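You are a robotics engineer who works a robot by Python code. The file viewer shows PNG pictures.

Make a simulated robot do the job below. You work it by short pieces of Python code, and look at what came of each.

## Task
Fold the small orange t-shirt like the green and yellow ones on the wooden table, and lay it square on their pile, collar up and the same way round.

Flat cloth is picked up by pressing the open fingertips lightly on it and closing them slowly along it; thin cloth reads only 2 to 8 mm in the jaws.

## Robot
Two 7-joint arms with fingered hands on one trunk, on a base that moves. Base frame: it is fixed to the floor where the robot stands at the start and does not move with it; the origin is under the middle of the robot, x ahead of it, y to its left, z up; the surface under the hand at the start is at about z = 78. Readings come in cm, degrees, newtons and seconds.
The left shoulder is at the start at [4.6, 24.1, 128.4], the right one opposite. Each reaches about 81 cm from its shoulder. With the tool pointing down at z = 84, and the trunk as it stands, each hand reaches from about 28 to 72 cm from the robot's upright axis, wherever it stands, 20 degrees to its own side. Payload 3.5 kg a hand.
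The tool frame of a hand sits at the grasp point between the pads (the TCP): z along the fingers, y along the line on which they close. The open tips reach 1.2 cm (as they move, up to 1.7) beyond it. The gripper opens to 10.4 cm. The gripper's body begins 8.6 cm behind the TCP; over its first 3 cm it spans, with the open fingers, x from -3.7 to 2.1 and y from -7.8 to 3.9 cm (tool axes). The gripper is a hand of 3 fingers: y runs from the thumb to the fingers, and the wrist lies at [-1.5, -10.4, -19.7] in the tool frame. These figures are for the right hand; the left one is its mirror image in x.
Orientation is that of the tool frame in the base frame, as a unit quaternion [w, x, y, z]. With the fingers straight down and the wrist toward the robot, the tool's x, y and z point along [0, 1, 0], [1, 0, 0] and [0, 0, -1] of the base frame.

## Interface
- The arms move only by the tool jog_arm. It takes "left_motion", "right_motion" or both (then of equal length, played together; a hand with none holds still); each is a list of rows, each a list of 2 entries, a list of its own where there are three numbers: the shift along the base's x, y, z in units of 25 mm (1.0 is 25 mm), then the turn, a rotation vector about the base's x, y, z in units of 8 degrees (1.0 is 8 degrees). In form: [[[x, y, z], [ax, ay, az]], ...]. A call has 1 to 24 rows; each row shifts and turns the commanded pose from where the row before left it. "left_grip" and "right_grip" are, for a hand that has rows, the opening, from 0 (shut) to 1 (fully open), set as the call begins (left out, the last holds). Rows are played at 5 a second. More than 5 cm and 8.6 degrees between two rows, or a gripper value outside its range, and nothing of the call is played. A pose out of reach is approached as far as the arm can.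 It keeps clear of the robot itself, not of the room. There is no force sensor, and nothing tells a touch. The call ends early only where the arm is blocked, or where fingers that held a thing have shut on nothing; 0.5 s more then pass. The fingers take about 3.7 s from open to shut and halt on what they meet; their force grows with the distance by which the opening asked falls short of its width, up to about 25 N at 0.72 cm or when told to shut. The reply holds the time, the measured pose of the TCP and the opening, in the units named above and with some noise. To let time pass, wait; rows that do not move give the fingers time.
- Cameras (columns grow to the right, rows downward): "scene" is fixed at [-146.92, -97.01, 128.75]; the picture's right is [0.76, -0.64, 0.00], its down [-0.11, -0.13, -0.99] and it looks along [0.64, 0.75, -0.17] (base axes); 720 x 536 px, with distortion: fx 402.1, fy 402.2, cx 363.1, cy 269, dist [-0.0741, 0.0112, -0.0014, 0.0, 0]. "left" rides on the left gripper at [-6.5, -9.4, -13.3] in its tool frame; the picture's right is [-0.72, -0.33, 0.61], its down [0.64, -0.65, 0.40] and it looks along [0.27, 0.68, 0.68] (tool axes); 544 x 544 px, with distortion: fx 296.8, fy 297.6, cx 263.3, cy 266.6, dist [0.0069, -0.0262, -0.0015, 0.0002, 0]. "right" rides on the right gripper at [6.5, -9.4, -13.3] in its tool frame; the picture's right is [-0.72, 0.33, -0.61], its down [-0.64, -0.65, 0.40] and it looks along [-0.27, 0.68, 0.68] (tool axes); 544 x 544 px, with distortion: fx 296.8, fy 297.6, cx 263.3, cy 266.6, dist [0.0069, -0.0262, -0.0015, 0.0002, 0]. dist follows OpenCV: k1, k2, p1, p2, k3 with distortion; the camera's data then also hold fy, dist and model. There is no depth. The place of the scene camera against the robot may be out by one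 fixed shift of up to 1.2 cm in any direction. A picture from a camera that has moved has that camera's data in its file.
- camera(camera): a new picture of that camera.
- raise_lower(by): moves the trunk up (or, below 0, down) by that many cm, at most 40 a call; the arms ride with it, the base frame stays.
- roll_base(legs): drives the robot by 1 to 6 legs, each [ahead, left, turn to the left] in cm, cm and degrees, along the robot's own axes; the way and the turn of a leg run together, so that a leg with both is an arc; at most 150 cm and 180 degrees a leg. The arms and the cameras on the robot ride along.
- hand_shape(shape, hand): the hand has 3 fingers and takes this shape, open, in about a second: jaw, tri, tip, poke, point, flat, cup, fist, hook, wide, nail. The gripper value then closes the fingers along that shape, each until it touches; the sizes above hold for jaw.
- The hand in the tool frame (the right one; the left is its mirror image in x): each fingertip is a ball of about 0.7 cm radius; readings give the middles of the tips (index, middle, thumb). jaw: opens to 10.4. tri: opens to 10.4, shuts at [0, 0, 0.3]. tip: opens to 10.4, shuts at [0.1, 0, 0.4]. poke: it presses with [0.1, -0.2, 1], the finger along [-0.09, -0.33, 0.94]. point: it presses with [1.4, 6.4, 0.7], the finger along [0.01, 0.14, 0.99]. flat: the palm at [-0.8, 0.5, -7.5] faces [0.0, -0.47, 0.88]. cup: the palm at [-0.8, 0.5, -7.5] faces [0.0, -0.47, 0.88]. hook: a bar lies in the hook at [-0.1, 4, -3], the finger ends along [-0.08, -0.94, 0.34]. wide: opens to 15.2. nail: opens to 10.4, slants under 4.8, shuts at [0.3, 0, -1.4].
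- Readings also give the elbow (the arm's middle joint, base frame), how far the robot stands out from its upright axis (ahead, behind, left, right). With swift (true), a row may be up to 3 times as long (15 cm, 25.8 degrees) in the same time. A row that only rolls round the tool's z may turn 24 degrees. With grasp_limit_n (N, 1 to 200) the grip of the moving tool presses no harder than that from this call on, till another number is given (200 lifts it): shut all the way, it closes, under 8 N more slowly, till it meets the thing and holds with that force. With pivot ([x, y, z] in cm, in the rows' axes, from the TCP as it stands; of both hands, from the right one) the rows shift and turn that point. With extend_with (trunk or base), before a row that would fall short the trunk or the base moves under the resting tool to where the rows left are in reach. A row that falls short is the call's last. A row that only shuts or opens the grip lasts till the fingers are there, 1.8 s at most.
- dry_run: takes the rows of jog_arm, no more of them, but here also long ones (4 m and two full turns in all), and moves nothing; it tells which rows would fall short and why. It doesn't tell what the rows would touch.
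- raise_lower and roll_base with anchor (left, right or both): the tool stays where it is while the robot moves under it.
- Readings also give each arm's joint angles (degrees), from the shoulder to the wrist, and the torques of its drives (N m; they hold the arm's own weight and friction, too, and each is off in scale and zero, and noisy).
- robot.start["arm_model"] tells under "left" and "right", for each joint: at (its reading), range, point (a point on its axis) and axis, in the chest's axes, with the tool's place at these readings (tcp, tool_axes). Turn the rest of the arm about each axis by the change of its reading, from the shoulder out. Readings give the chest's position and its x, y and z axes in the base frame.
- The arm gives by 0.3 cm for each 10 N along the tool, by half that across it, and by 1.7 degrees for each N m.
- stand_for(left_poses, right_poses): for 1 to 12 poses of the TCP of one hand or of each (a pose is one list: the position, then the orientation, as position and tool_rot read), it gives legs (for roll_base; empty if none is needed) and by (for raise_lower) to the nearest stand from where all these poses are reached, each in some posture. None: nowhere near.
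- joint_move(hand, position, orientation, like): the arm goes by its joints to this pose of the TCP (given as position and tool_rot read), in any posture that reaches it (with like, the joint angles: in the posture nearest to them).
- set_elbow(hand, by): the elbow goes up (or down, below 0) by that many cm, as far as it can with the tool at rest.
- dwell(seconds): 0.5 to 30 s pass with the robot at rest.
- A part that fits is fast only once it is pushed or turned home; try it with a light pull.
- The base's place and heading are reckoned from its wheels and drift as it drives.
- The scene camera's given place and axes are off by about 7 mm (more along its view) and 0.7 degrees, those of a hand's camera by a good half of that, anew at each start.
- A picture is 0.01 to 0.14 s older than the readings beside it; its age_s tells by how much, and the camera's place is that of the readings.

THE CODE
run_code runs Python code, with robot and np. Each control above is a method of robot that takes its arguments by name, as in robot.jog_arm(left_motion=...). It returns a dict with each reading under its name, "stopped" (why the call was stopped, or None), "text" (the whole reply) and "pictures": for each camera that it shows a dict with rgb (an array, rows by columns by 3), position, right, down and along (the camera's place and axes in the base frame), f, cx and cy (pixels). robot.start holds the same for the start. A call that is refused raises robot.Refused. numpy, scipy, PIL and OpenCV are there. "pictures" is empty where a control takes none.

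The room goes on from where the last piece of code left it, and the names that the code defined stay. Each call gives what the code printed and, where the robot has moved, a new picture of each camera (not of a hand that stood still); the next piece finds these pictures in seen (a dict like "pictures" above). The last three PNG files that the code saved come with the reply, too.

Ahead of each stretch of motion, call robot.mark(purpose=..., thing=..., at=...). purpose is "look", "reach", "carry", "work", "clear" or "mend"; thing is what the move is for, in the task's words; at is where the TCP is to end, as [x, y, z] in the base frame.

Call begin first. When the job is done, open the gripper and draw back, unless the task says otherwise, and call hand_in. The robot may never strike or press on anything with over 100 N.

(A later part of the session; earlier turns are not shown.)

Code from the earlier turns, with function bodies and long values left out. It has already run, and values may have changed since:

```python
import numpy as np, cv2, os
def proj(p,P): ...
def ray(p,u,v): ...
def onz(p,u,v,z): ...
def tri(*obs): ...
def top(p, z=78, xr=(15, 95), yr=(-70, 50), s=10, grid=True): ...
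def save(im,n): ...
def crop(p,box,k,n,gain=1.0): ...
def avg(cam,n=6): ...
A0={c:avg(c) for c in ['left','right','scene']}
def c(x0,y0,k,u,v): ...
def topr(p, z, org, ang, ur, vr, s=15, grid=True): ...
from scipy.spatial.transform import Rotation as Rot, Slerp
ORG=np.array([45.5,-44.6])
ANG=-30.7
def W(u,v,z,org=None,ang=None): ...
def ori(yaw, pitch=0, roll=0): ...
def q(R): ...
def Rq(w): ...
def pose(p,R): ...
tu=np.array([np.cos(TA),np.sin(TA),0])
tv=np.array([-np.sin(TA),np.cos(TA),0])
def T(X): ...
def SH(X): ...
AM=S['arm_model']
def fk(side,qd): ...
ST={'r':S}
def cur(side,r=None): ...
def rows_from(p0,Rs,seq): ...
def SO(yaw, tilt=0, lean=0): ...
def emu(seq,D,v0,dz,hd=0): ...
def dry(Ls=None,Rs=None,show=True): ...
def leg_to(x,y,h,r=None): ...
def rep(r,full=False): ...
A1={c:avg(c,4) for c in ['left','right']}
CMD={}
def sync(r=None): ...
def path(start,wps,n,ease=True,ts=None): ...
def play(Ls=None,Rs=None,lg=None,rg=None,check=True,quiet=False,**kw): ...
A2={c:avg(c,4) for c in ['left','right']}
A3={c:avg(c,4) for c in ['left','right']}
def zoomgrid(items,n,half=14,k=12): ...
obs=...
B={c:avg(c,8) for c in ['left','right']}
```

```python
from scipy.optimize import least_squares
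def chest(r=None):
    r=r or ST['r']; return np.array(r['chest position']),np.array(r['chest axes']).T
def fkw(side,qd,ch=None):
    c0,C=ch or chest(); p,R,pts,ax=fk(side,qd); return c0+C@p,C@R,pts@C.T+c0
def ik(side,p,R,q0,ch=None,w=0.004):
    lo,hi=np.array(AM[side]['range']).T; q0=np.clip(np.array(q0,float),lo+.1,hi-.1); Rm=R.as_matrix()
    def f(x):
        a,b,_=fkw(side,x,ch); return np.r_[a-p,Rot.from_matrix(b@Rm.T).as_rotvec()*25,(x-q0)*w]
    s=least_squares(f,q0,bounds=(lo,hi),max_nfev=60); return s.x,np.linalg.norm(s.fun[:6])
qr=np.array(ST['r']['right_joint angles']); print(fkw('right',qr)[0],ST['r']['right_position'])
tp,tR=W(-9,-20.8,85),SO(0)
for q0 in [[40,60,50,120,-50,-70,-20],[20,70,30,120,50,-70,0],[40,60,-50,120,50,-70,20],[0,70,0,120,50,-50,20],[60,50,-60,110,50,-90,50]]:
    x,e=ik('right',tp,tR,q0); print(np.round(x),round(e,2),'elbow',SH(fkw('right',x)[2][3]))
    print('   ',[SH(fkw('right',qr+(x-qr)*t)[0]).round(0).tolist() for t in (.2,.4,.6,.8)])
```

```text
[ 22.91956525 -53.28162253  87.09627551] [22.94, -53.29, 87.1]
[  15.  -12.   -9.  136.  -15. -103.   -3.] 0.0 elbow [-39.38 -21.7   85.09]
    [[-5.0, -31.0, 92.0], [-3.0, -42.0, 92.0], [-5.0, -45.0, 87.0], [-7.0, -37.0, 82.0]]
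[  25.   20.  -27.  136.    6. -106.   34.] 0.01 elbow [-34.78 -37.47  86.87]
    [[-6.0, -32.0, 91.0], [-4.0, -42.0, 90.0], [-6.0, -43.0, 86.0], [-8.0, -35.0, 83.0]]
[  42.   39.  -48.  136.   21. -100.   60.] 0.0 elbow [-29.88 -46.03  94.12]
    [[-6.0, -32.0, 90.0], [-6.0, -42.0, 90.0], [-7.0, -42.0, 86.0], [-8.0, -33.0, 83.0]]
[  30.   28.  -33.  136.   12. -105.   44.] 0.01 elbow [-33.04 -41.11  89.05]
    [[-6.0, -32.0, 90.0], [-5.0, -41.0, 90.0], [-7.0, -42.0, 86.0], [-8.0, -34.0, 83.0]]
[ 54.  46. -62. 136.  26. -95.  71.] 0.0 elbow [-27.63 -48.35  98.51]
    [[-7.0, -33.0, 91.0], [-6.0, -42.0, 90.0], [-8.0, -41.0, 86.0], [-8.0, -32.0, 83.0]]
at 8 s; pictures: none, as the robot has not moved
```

```python
robot.mark(purpose='reach',thing='near fold line of the orange t-shirt, at shoulder and hem',at=W(-9,-20.8,79.3).tolist())
tp=W(-9,-20.8,87); x,e=ik('right',tp,SO(5),[60,50,-65,130,30,-92,72]); print(x.round(),e)
r=robot.joint_move(hand='right',position=tp.tolist(),orientation=[float(a) for a in q(SO(5))],like=x.tolist()); rep(r); sync()
Lp=path(CMD['left'],[(W(-11,16.5,83.8),SO(-15)),(W(-9,18.3,80.5),SO(-5))],11)
Rp=path(CMD['right'],[(W(-9,-20.8,80.5),SO(5))],11)
r=play(Lp,Rp); print(r['text'])
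```

```text
[ 61.  49. -65. 137.  33. -92.  70.] 0.0002586064754262372
left uvz [-21.18   8.49  84.18] w 3.59 q [52.8, 61.0, -65.1, 144.0, 57.1, -62.5, 19.0]
right uvz [ -8.99 -20.82  87.02] w 3.7 q [59.0, 48.5, -62.5, 137.2, 32.1, -92.6, 68.4]
t 11.8 base [-2.29, -21.83, -30.6] chest [3.43, -24.84, 114.47]
left uvz [-9.07 18.32 80.46] w 3.59 q [42.9, 60.7, -57.3, 132.6, 26.3, -73.1, 62.8]
right uvz [ -8.96 -20.88  80.49] w 3.7 q [50.9, 48.6, -67.0, 131.6, 21.3, -83.7, 68.7]
t 14.4 base [-2.29, -21.83, -30.6] chest [3.44, -24.84, 114.47]
time_s: 14.4
left_position: [47.05, -24.22, 80.46]
left_tool_rot: [0.0, 0.89, 0.456, -0.005]
left_gripper_width: 3.59
left_shape: jaw
left_fingertips: [[-0.63, 2.61, 0.4], [1.12, 2.59, 0.37], [0.04, -2.73, 0.35]]
left_joint angles: [42.9, 60.7, -57.3, 132.6, 26.3, -73.1, 62.8]
left_joint torques: [5.31, 2.79, 4.33, 1.53, -0.32, 0.52, 0.04]
left_elbow: [39.1, 11.2, 100.7]
right_position: [27.13, -57.98, 80.49]
right_tool_rot: [0.0, 0.847, 0.532, 0.001]
right_gripper_width: 3.7
right_shape: jaw
right_fingertips: [[0.62, 2.58, 0.37], [-1.1, 2.62, 0.34], [0.01, -2.69, 0.29]]
right_joint angles: [50.9, 48.6, -67.0, 131.6, 21.3, -83.7, 68.7]
right_joint torques: [8.37, 1.91, 4.5, 2.15, -0.6, 0.31, -0.05]
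right_elbow: [-4.8, -72.2, 98.2]
left joints allow a turn about the tool's z of: [230.0, -50.0]
right joints allow a turn about the tool's z of: [40.0, -240.0]
trunk travel left (down, up): [-23.9, 51.5]
robot x, y, heading: [-2.29, -21.83, -30.6]
stands out: [50.0, 24.0, 56.0, 52.0]
chest position: [3.44, -24.84, 114.47]
chest axes: [[0.8456, -0.5019, -0.1818], [0.5104, 0.8599, 0.0], [0.1563, -0.0928, 0.9833]]
at 14 s; pictures: scene, right, left
```

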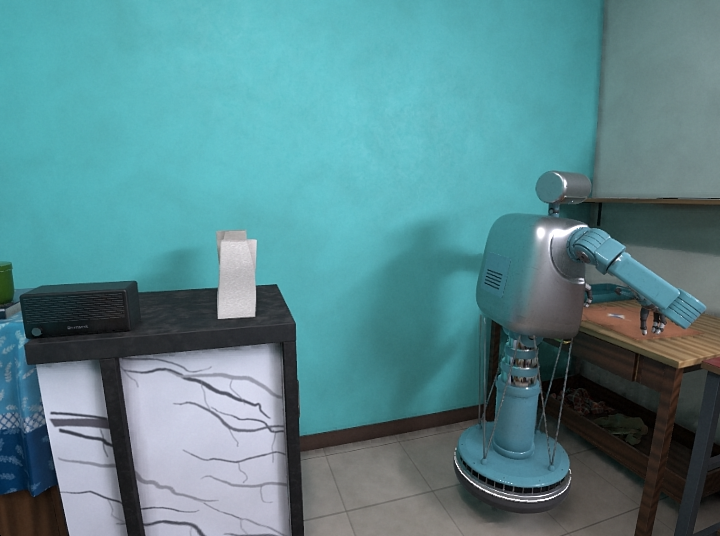

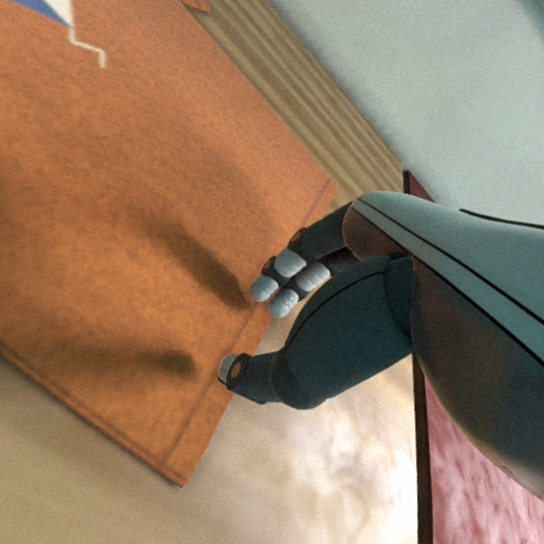

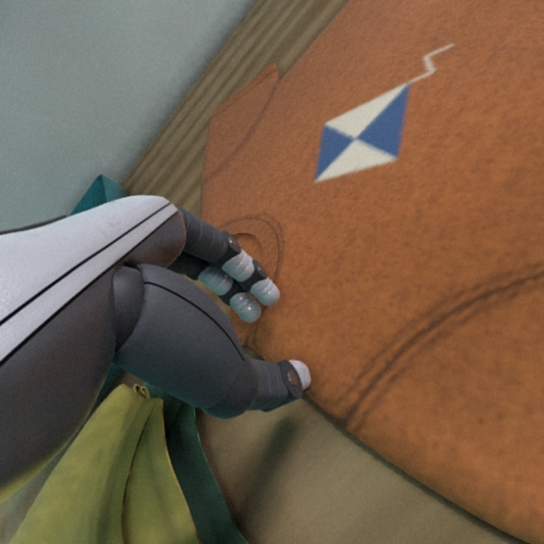

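```python
A4={c:avg(c,5) for c in ['left','right']}
def tipsw(side,r=None):
    r=r or ST['r']; p,R=cur(side,r); return p+R.apply(np.array(r[side+'_fingertips']))
def overlay(p,side,zs=78.3,k=4,box=(180,230,360,430),gain=1.4):
    im=cv2.resize(np.clip(p['rgb'][box[1]:box[3],box[0]:box[2]]*gain,0,255).astype(np.uint8),None,fx=k,fy=k,interpolation=cv2.INTER_CUBIC)
    for t in tipsw(side):
        u,v=proj(p,t); d=np.dot(t-np.array(p['position']),p['along'])
        cv2.circle(im,(int((u-box[0]+.5)*k),int((v-box[1]+.5)*k)),int(.7/d*297*k),(0,255,0),1)
        u,v=proj(p,[t[0],t[1],zs]); cv2.drawMarker(im,(int((u-box[0]+.5)*k),int((v-box[1]+.5)*k)),(0,0,255),cv2.MARKER_CROSS,14,2)
    return im
save(np.hstack([overlay(A4['left'],'left'),overlay(A4['right'],'right')]),'a.png')
print('kite tail end',SH(tri((A4['left'],453,45),(A4['right'],103,66))[0]),tri((A4['left'],453,45),(A4['right'],103,66))[1])
print('kite bottom',SH(tri((A4['left'],410,82),(A4['right'],71,26))[0]))
print('kite centre',SH(tri((A4['left'],355,138),(A1['left'],349,408))[0]),SH(tri((A4['left'],355,138),(A0['right'],207,280.5))[0]))
print('hem corner',SH(tri((A4['right'],180,486),(A3['right'],151,401),(A2['right'],101,413))[0]))
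print(SH(tipsw('left')[0]),SH(tipsw('left')[2]),SH(tipsw('right')[1]),SH(tipsw('right')[2]))
```

```text
kite tail end [-1.15 -2.4  78.88] [0.2, 0.2]
kite bottom [-0.68  0.96 78.92]
kite centre [-0.8   5.87 78.61] [ 0.27  5.78 78.06]
hem corner [-16.73 -22.59  77.8 ]
[-6.53 17.45 80.05] [-11.79  18.59  80.12] [ -6.26 -21.75  80.15] [-11.64 -21.11  80.2 ]
at 14 s; pictures: a.png
```

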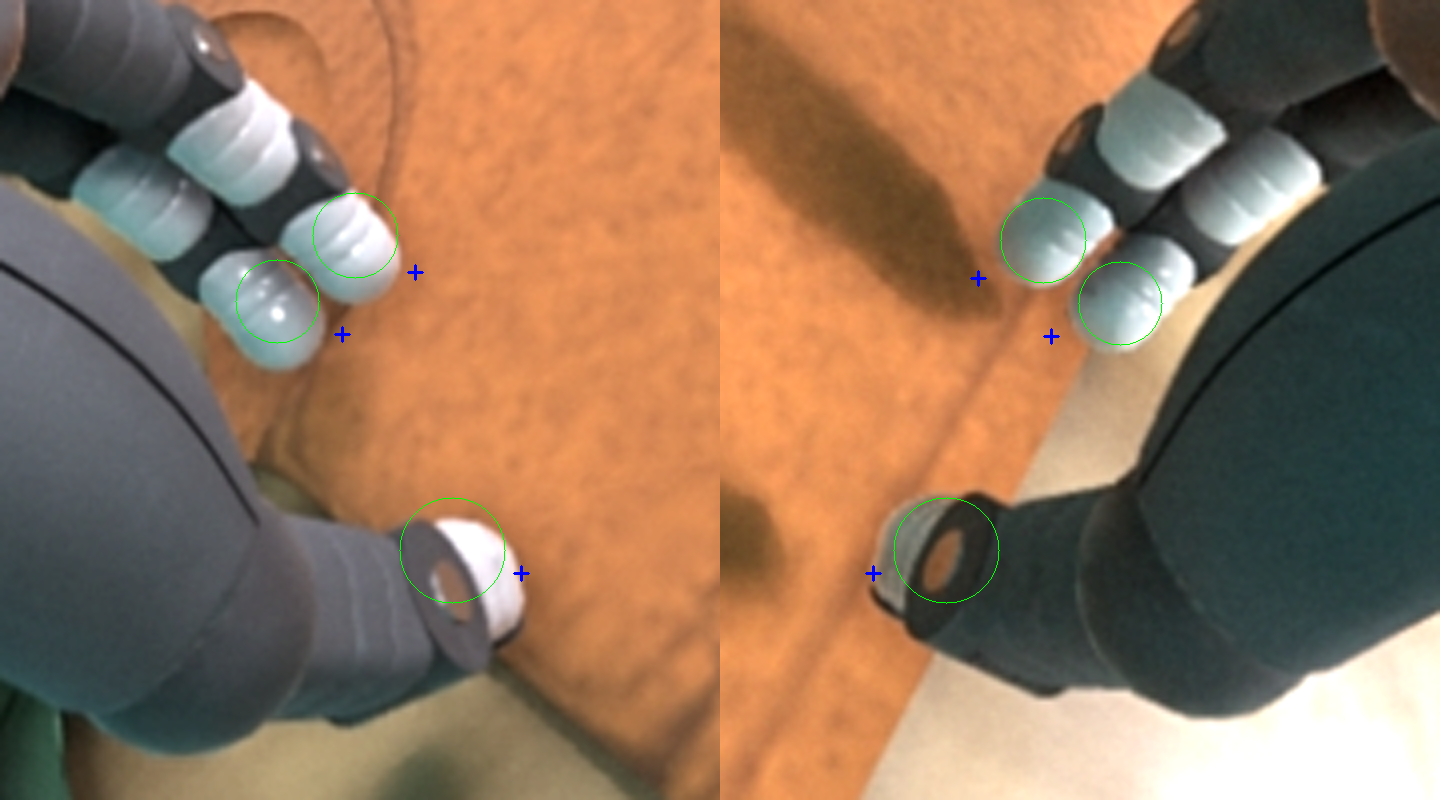

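```python
def jac(side,r):
    qd=np.array(r[side+'_joint angles']); c0,C=chest(r); p,R,pts,ax=fk(side,qd)
    return (C@np.cross(ax,(p-pts)/100).T)   # 3x7, m/rad
def force(side,r,ref):
    dt=np.array(r[side+'_joint torques'])-np.array(ref[side+'_joint torques'])
    return np.round(np.linalg.lstsq(jac(side,r).T,-dt,rcond=None)[0],1)
def show(r,ref,sides=('left','right')):
    for s in sides:
        print(' ',s,'cmd z %.2f'%CMD[s][0][2],'z',r[s+'_position'][2],'F',force(s,r,ref),'tips',r[s+'_fingertips'],'w',r[s+'_gripper_width'])
def atz(side,z): p,R=CMD[side]; return (np.array([p[0],p[1],z]),R)
ref=ST['r']
for z,n in [(79.7,3),(79.4,1),(79.15,1)]:
    r=play(path(CMD['left'],[atz('left',z)],n),path(CMD['right'],[atz('right',z)],n),quiet=True,check=False); show(r,ref)
    if min(force(s,r,ref)[2] for s in CMD)>4: break
```

```text
left cmd z 79.70 z 79.74 F [-0.5  2.4  2.5] tips [[-0.63, 2.61, 0.4], [1.12, 2.59, 0.37], [0.04, -2.73, 0.35]] w 3.59
  right cmd z 79.70 z 79.66 F [ 1.2  0.2 -1.3] tips [[0.62, 2.58, 0.37], [-1.1, 2.62, 0.34], [0.01, -2.69, 0.29]] w 3.7
  left cmd z 79.40 z 79.45 F [-0.9  2.3  2. ] tips [[-0.63, 2.61, 0.4], [1.12, 2.59, 0.37], [0.04, -2.73, 0.35]] w 3.59
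  right cmd z 79.40 z 79.44 F [ 0.9  0.  -0.1] tips [[0.62, 2.58, 0.37], [-1.1, 2.62, 0.34], [0.01, -2.69, 0.29]] w 3.7
  left cmd z 79.15 z 79.32 F [-0.2  1.4  4. ] tips [[-0.63, 2.61, 0.4], [1.16, 2.48, 0.41], [0.04, -2.73, 0.35]] w 3.62
  right cmd z 79.15 z 79.35 F [ 1.  -0.4  2.8] tips [[0.62, 2.58, 0.37], [-1.1, 2.62, 0.34], [0.01, -2.69, 0.29]] w 3.75
at 16 s; pictures: scene, right, left
```

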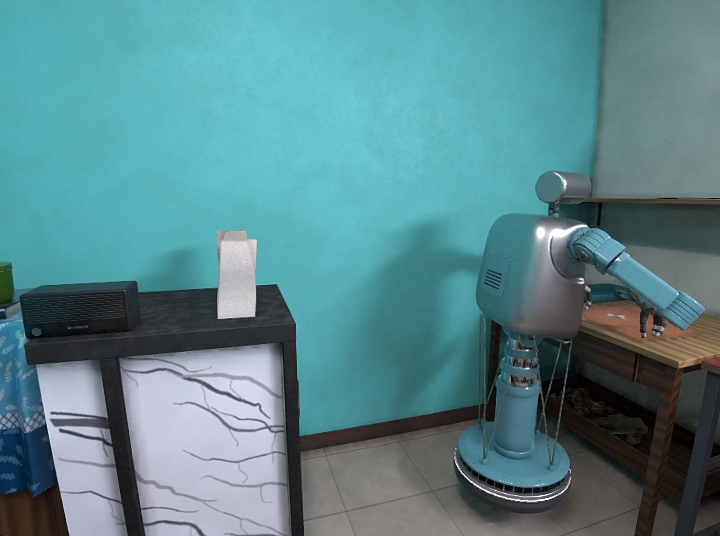

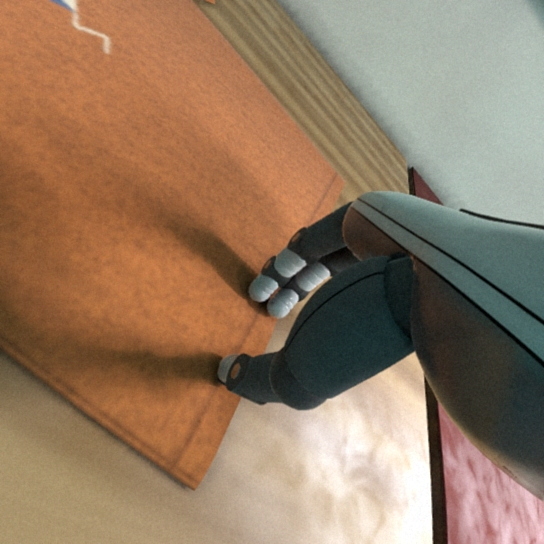

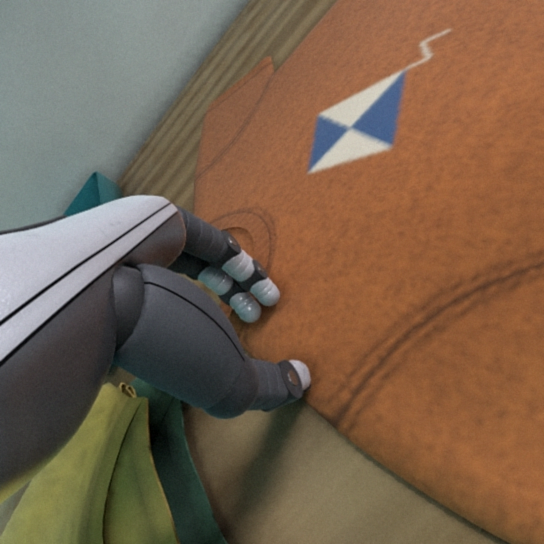

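```python
def hold(n=1,lg=None,rg=None,**kw):
    return play([CMD['left']]*n if lg is not None else None,[CMD['right']]*n if rg is not None else None,lg=lg,rg=rg,check=False,quiet=True,**kw)
r=hold(2,.2,.2); show(r,ref)
M={c:robot.camera(camera=c)['pictures'][c] for c in ['left','right']}
r=hold(5,0,0); show(r,ref)
N={c:avg(c,4) for c in ['left','right']}
def pair(D,n,box=(140,200,400,500),k=2,gain=1.4):
    im=np.hstack([cv2.resize(np.clip(D[c]['rgb'][box[1]:box[3],box[0]:box[2]]*gain,0,255).astype(np.uint8),None,fx=k,fy=k,interpolation=cv2.INTER_CUBIC) for c in ['left','right']])
    if n: save(im,n)
    return im
save(np.vstack([pair(M,None),pair(N,None)]),'a.png')
```

```text
left cmd z 79.15 z 79.2 F [-1.2  1.8  2.1] tips [[-0.59, 1.02, 0.24], [1.11, 1.32, 0.2], [-0.08, -0.73, 0.04]] w 1.51
  right cmd z 79.15 z 79.2 F [ 3.1  0.6 -1.4] tips [[0.59, 1.0, 0.23], [-1.08, 1.17, 0.17], [0.1, -0.78, -0.01]] w 1.51
  left cmd z 79.15 z 79.24 F [-0.7  0.7  2.3] tips [[-0.89, 0.86, 0.3], [1.17, 0.94, 0.27], [-0.29, -0.52, 0.15]] w 0.62
  right cmd z 79.15 z 79.26 F [1.4 0.8 1.6] tips [[0.73, 0.62, 0.32], [-1.07, 0.39, 0.23], [-0.05, -0.48, 0.16]] w 0.22
at 20 s; pictures: scene, right, left, a.png
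```

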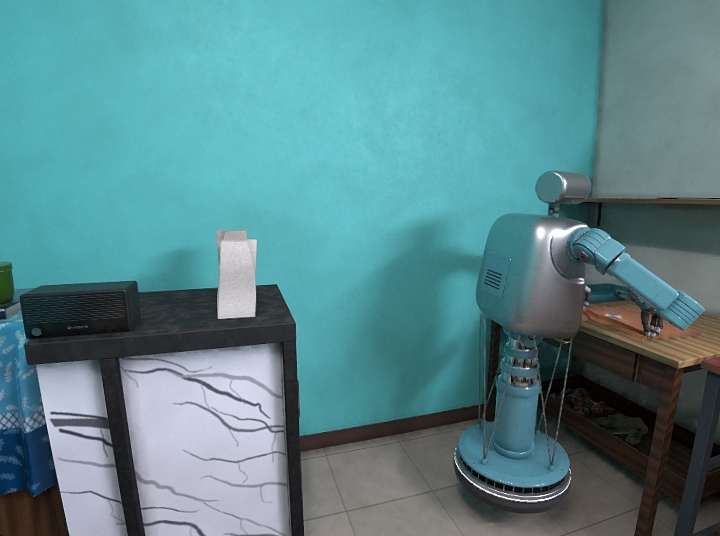

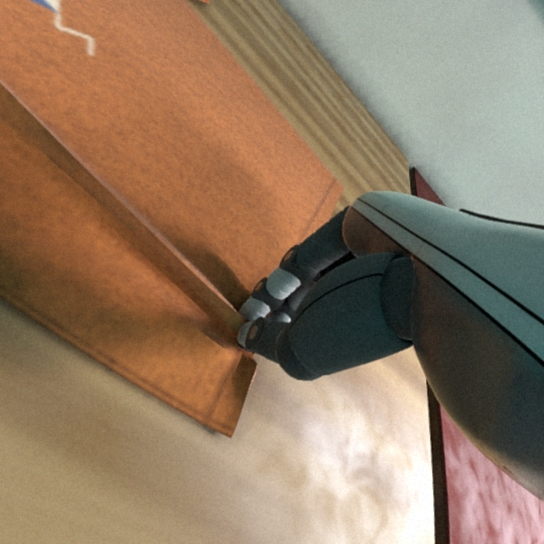

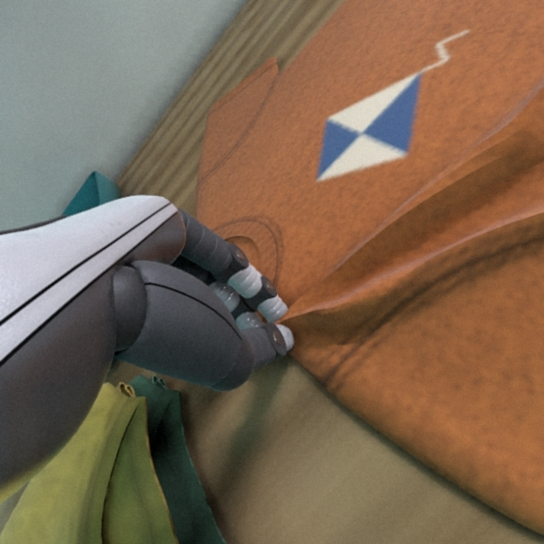

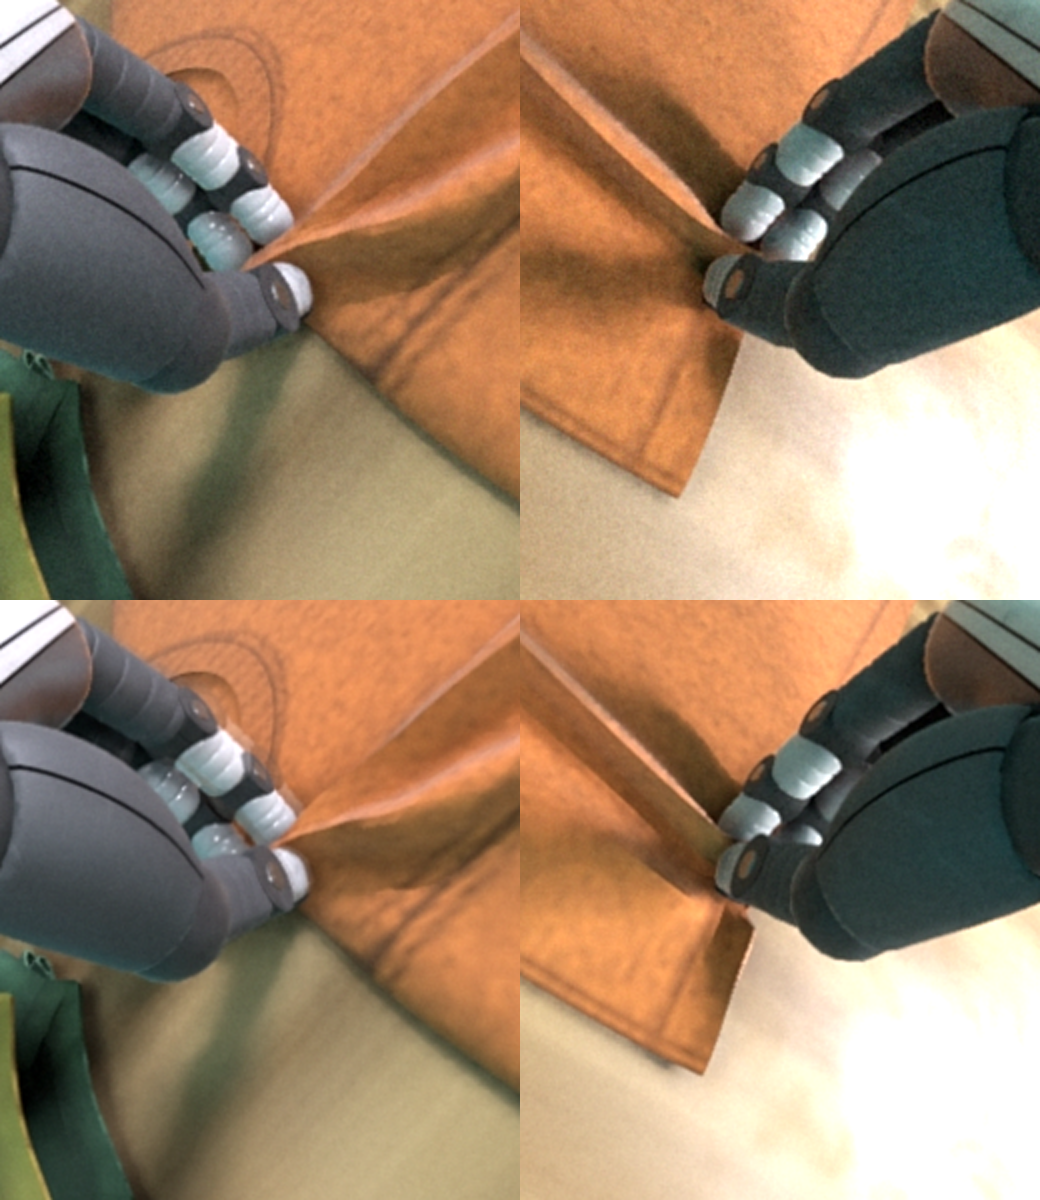

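```python
robot.mark(purpose='work',thing='orange t-shirt: fold the first side back and turn it face down',at=W(-12,18.3,116).tolist())
Lp=path(CMD['left'],[(W(-9,18.4,89),SO(-5))],9)
Rp=path(CMD['right'],[(W(-9,-20.9,89),SO(5))],9)
r=play(Lp,Rp); show(r,ref)
N={c:avg(c,3) for c in ['left','right','scene']}
crop(N['scene'],(560,260,720,380),6,'b.png',1.4)
```

```text
left uvz [-9.03 18.41 88.97] w 0.54 q [53.7, 62.6, -51.3, 139.2, 41.3, -83.6, 61.3]
right uvz [ -9.02 -20.93  88.96] w 0.11 q [60.5, 48.2, -59.9, 138.3, 35.4, -95.3, 67.9]
t 22.6 base [-2.29, -21.83, -30.6] chest [3.42, -24.83, 114.53]
  left cmd z 89.00 z 88.97 F [-2.7  3.7  1.2] tips [[-0.78, 1.06, 0.31], [0.98, 0.8, 0.4], [-0.15, -0.6, 0.07]] w 0.54
  right cmd z 89.00 z 88.96 F [-2.   1.  -1.3] tips [[0.38, 0.6, 0.33], [-1.07, 0.39, 0.23], [-0.11, -0.48, 0.07]] w 0.11
at 23 s; pictures: scene, right, left, b.png
```

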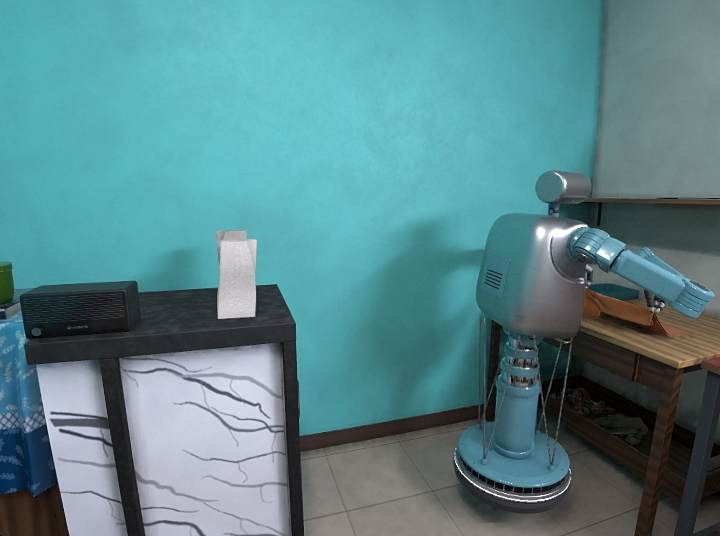

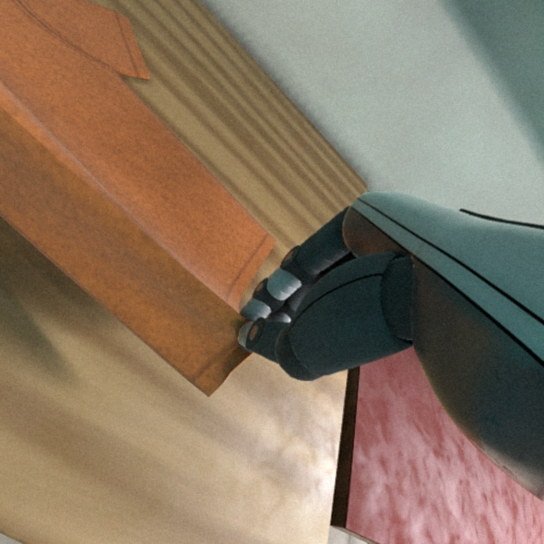

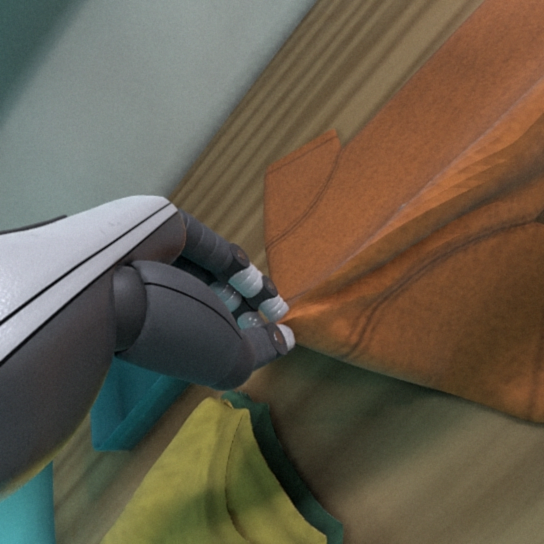

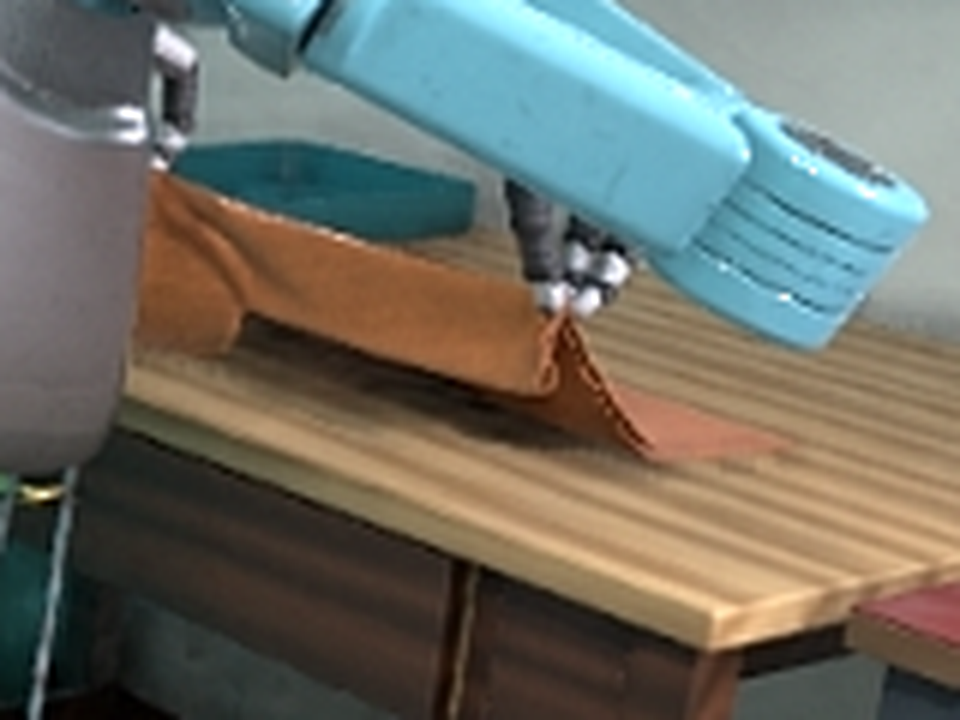

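```python
Lp=path(CMD['left'],[(W(-9.5,18.3,102),SO(-5)),(W(-12,18.3,115.5),SO(-5,-5))],18)
Rp=path(CMD['right'],[(W(-9.5,-20.8,102),SO(5)),(W(-12,-20.8,115.5),SO(5,-5))],18)
r=play(Lp,Rp); show(r,ref)
N={c:avg(c,3) for c in ['left','right','scene']}
crop(N['scene'],(520,170,720,380),5,'b.png',1.4)
```

```text
left uvz [-11.97  18.33 115.46] w 0.51 q [119.7, 57.4, -62.3, 123.9, 95.3, -105.1, 61.8]
right uvz [-12.01 -20.83 115.53] w 0.05 q [125.3, 46.5, -68.9, 123.1, 95.3, -103.0, 72.7]
t 27.0 base [-2.29, -21.83, -30.6] chest [3.46, -24.85, 114.47]
  left cmd z 115.50 z 115.46 F [-2.7 13.5 -3.3] tips [[-0.78, 1.06, 0.31], [0.98, 0.8, 0.4], [-0.15, -0.6, 0.07]] w 0.51
  right cmd z 115.50 z 115.53 F [-12.7  -2.9  -3.1] tips [[0.56, 0.61, 0.29], [-1.01, 0.54, 0.3], [-0.1, -0.47, 0.24]] w 0.05
at 27 s; pictures: scene, right, left, b.png
```

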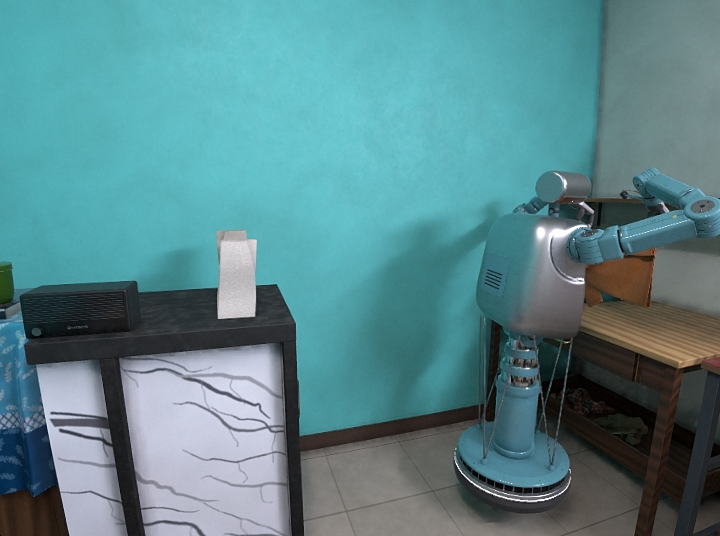

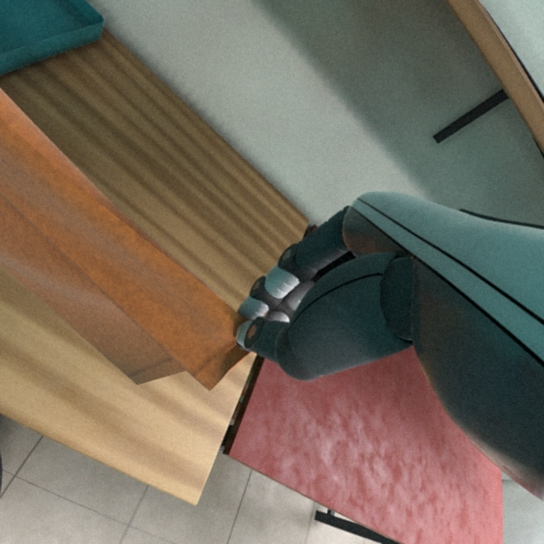

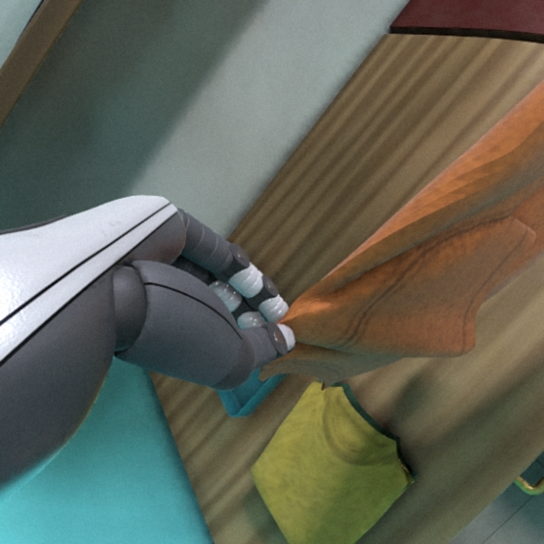

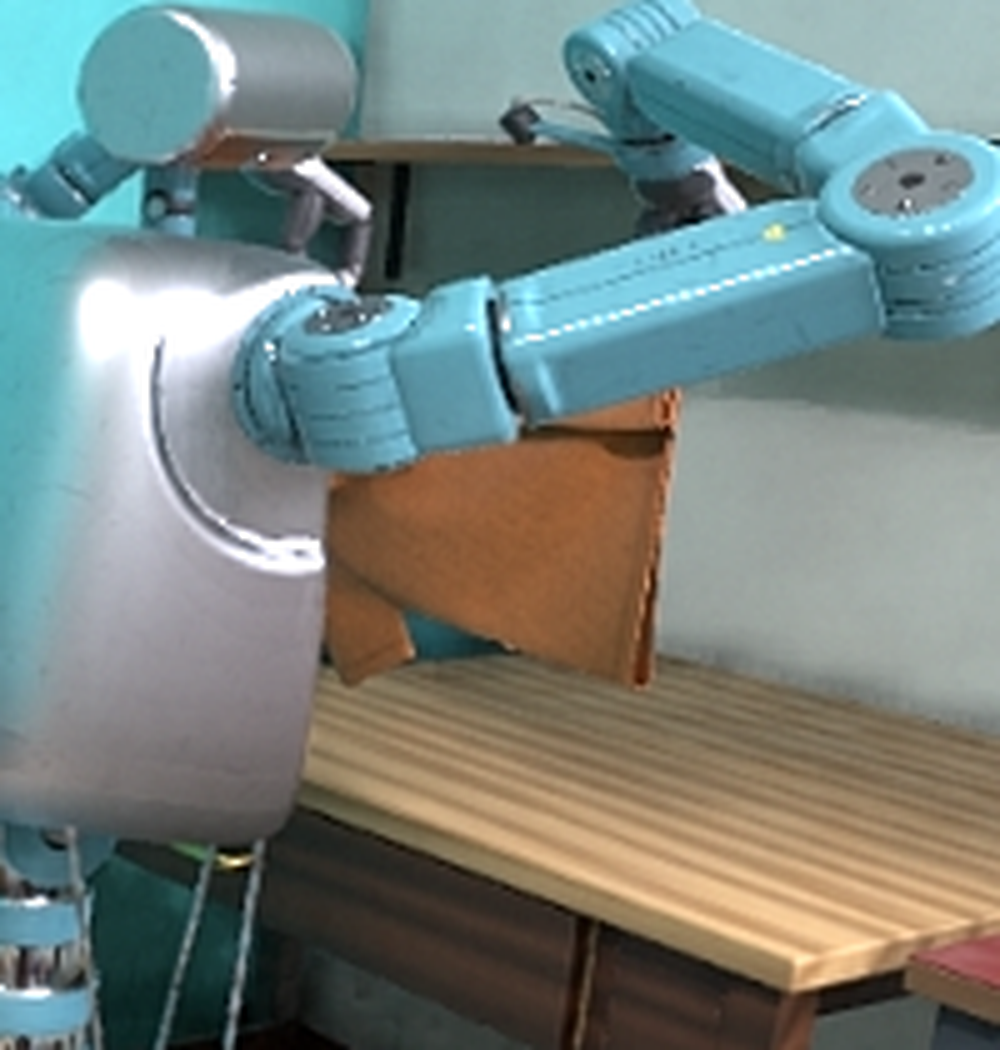

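```python
ORG0,ANG0=ORG.copy(),ANG
ORG=(59.5*tu-29.5*tv)[:2]; ANG=-22.5
b=-9.5*tu-34.5*tv; lg=leg_to(b[0],b[1],-22.4); print(lg)
robot.mark(purpose='work',thing='orange t-shirt: lay it face down with the first side folded',at=W(9,18,80.3).tolist())
r=robot.roll_base(legs=[lg]); rep(r); sync()
N={c:avg(c,2) for c in ['left','right','scene']}
crop(N['scene'],(520,170,720,380),5,'b.png',1.4)
```

```text
[-14.773964117406683, -14.532835805717832, 8.200000000000003]
left uvz [-28.54  18.42 115.51] w 0.51 q [119.7, 57.4, -62.2, 123.9, 95.4, -105.2, 61.8]
right uvz [-28.56 -20.78 115.52] w 0.05 q [125.3, 46.4, -69.0, 123.1, 95.4, -103.1, 72.7]
t 29.3 base [-21.97, -27.72, -22.4] chest [-16.01, -30.09, 114.47]
at 32 s; pictures: scene, right, left, b.png
```

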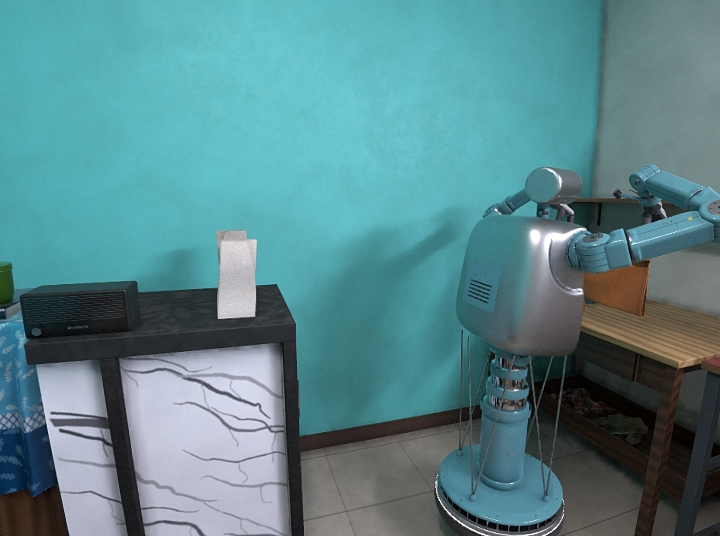

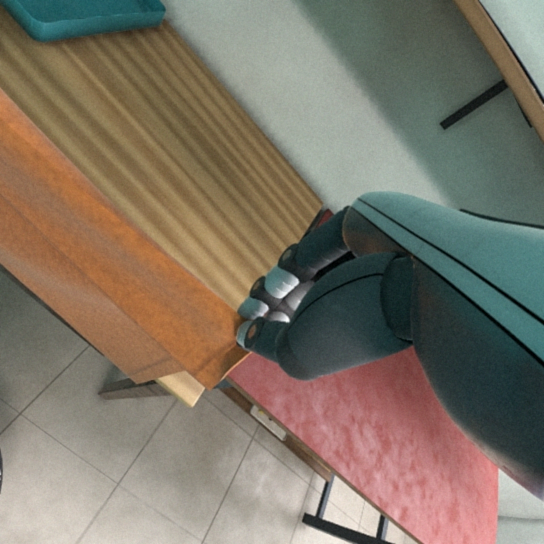

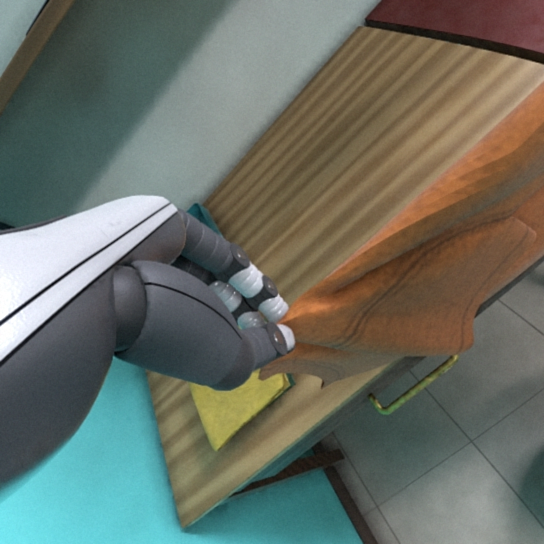

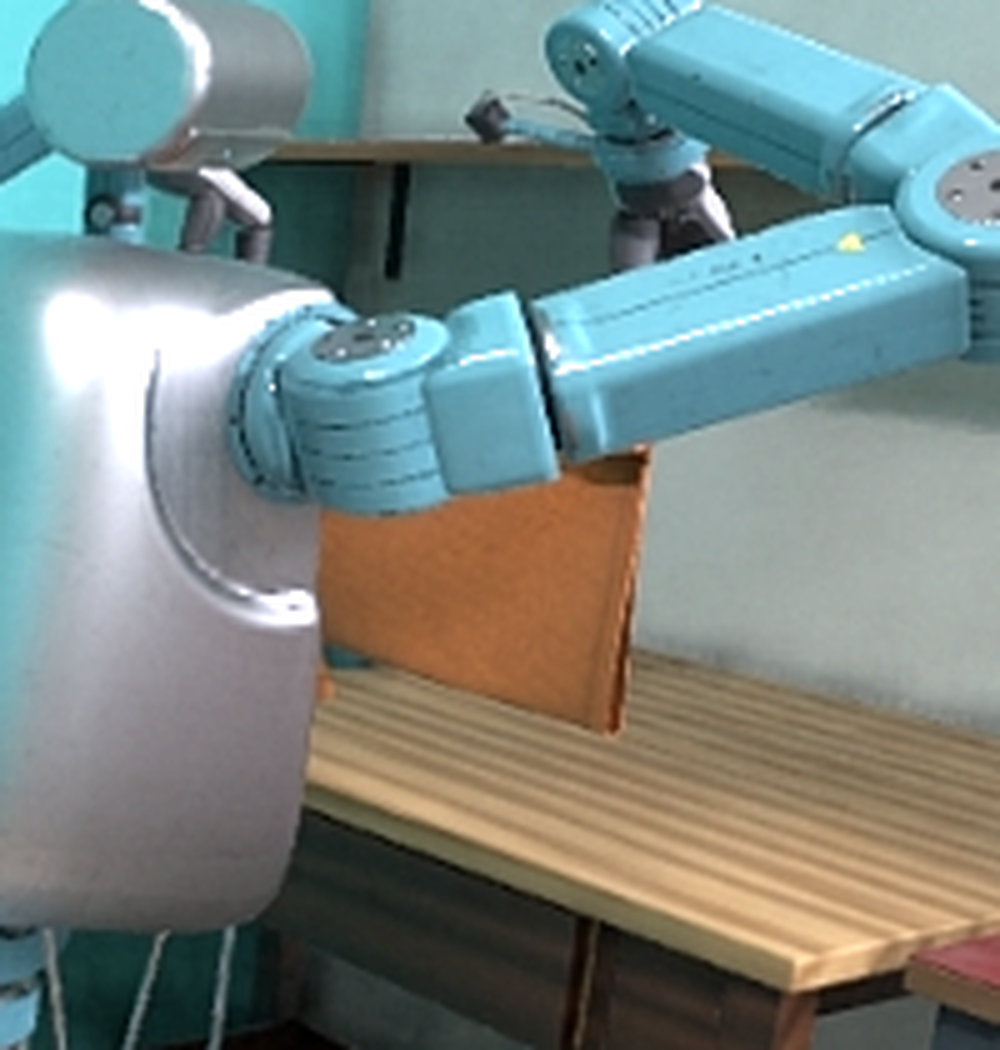

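```python
print('hem bottom',SH(tri((N['right'],135,383),(N['scene'],520+615/5,170+735/5))[0]))
def both(wps,n,vl=18.4,vr=-20.8,**kw):
    return (path(CMD['left'],[(W(u,vl,z),SO(-5,t)) for u,z,t in wps],n,**kw),path(CMD['right'],[(W(u,vr,z),SO(5,t)) for u,z,t in wps],n,**kw))
Lp,Rp=both([(-27.3,109,-3),(-19,102.5,0),(-6.5,93,0)],22)
r=play(Lp,Rp)
N={c:avg(c,2) for c in ['left','right','scene']}
crop(N['scene'],(560,240,720,380),6,'b.png',1.4)
```

```text
hem bottom [-29.15 -22.7   89.69]
left uvz [-6.5  18.44 92.98] w 0.51 q [90.5, 45.2, -78.2, 92.8, 58.0, -67.7, 45.4]
right uvz [ -6.49 -20.75  92.94] w 0.05 q [96.7, 36.9, -87.3, 92.1, 57.2, -68.1, 55.9]
t 36.7 base [-22.02, -27.74, -22.4] chest [-16.0, -30.1, 114.47]
at 37 s; pictures: scene, right, left, b.png
```

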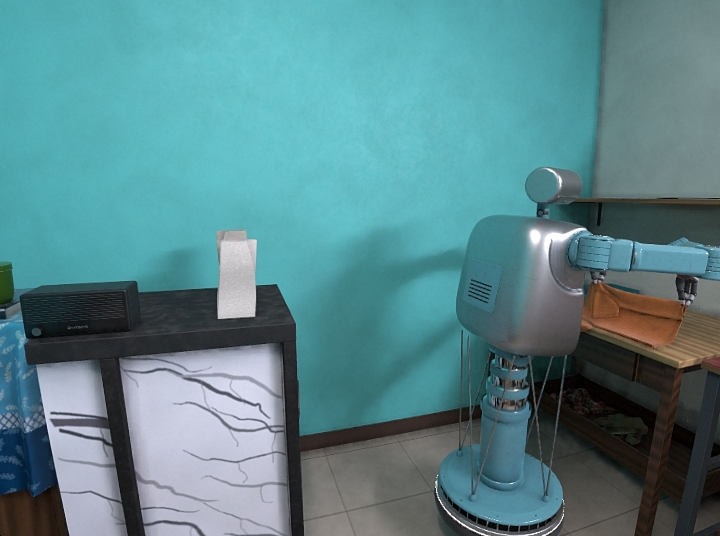

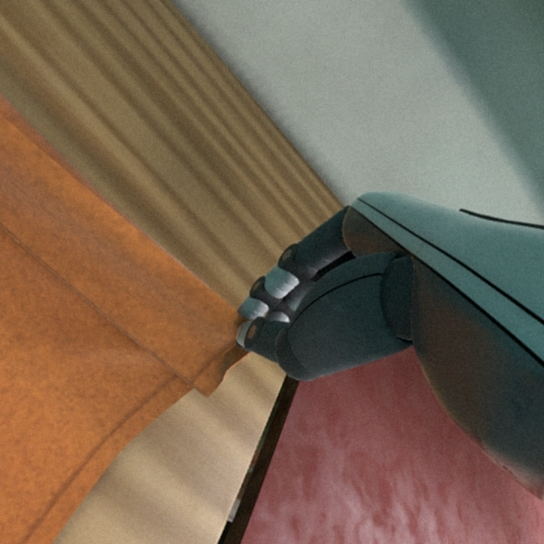

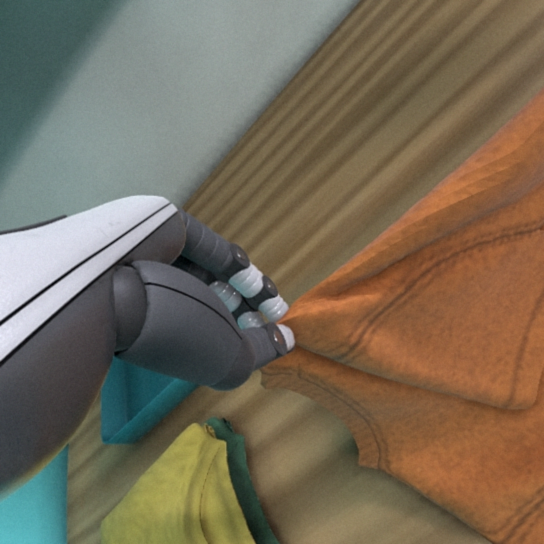

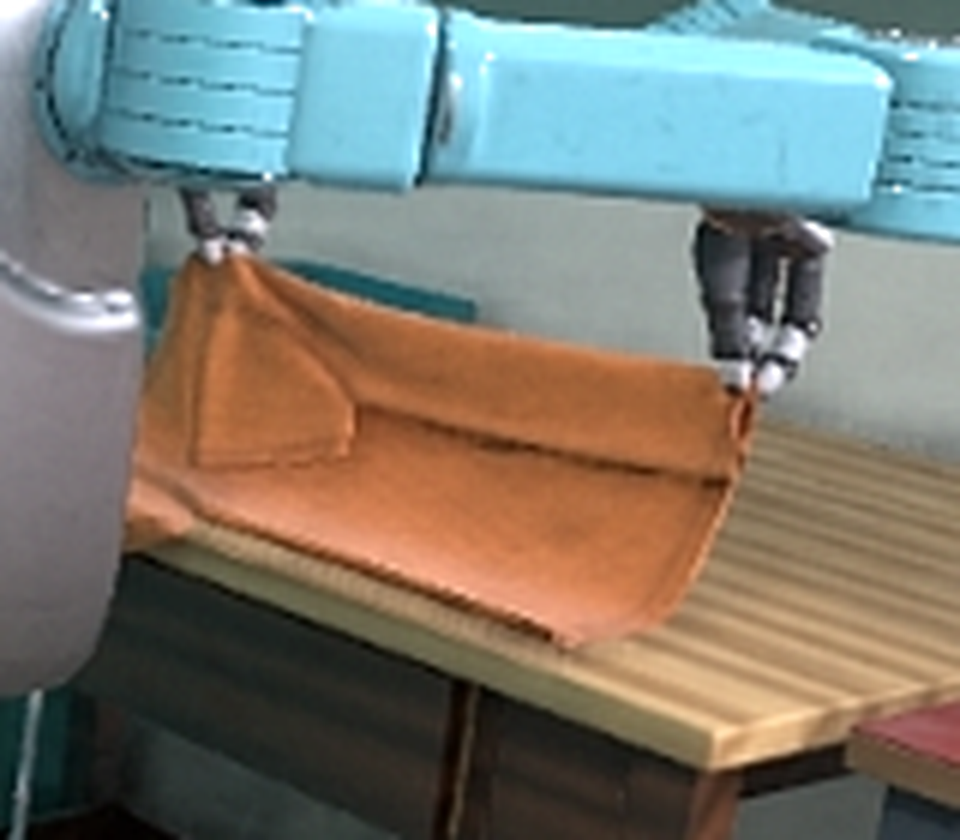

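```python
r=robot.roll_base(legs=[[15.5,0,0]],anchor='both'); rep(r); sync()
Lp,Rp=both([(3,84.5,-5),(9.3,80.6,-15)],16)
dry(Lp,Rp)
```

```text
left uvz [-6.47 18.6  93.  ] w 0.51 q [88.6, 64.1, -79.3, 132.6, 53.0, -76.8, 65.7]
right uvz [ -6.22 -20.56  93.01] w 0.05 q [96.6, 51.1, -88.4, 131.7, 51.1, -82.0, 78.1]
t 40.8 base [-7.64, -33.51, -22.3] chest [-1.51, -36.08, 114.39]
every row is in reach
at 41 s; pictures: scene, right
```

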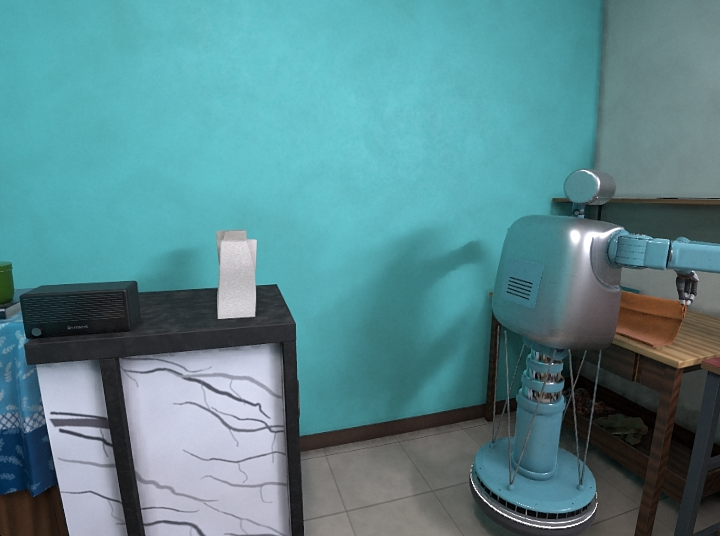

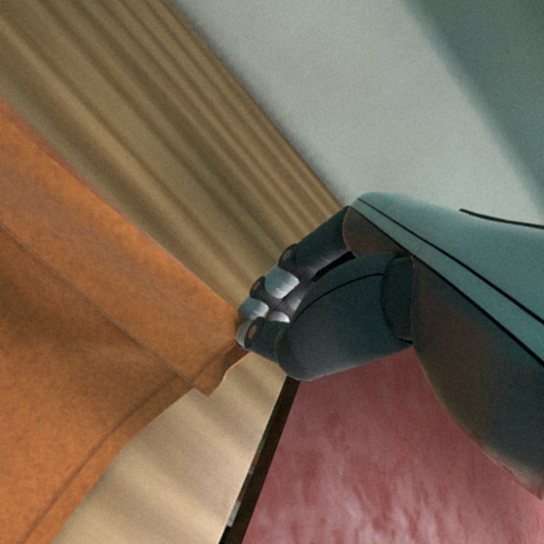

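```python
for t in (-28,-22,-15):
    Lp,Rp=both([(3,84.5,t/2),(9.3,80.4,t)],16,vl=18.6,vr=-20.6)
    if 'every row is in reach' in dry(Lp,Rp)['text']: break
print(t)
r=play(Lp,Rp)
N={c:avg(c,3) for c in ['left','right','scene']}
crop(N['scene'],(580,260,720,380),6,'b.png',1.4)
def tops(N,n,z=78.5,ur=(-30,18),vr=(-30,30),s=11):
    save(np.hstack([topr(N[c],z,ORG,ANG,ur,vr,s) for c in ['left','right']]),n)
tops(N,'a.png')
```

```text
every row is in reach
-28
left uvz [ 9.29 18.55 80.41] w 0.51 q [85.0, 22.1, -79.9, 44.6, 76.5, -73.0, 17.5]
right uvz [  9.24 -20.59  80.38] w 0.05 q [87.5, 16.3, -86.9, 45.0, 79.6, -71.3, 25.7]
t 44.9 base [-7.64, -33.51, -22.3] chest [-1.54, -36.07, 114.43]
at 45 s; pictures: scene, right, left, b.png, a.png
```

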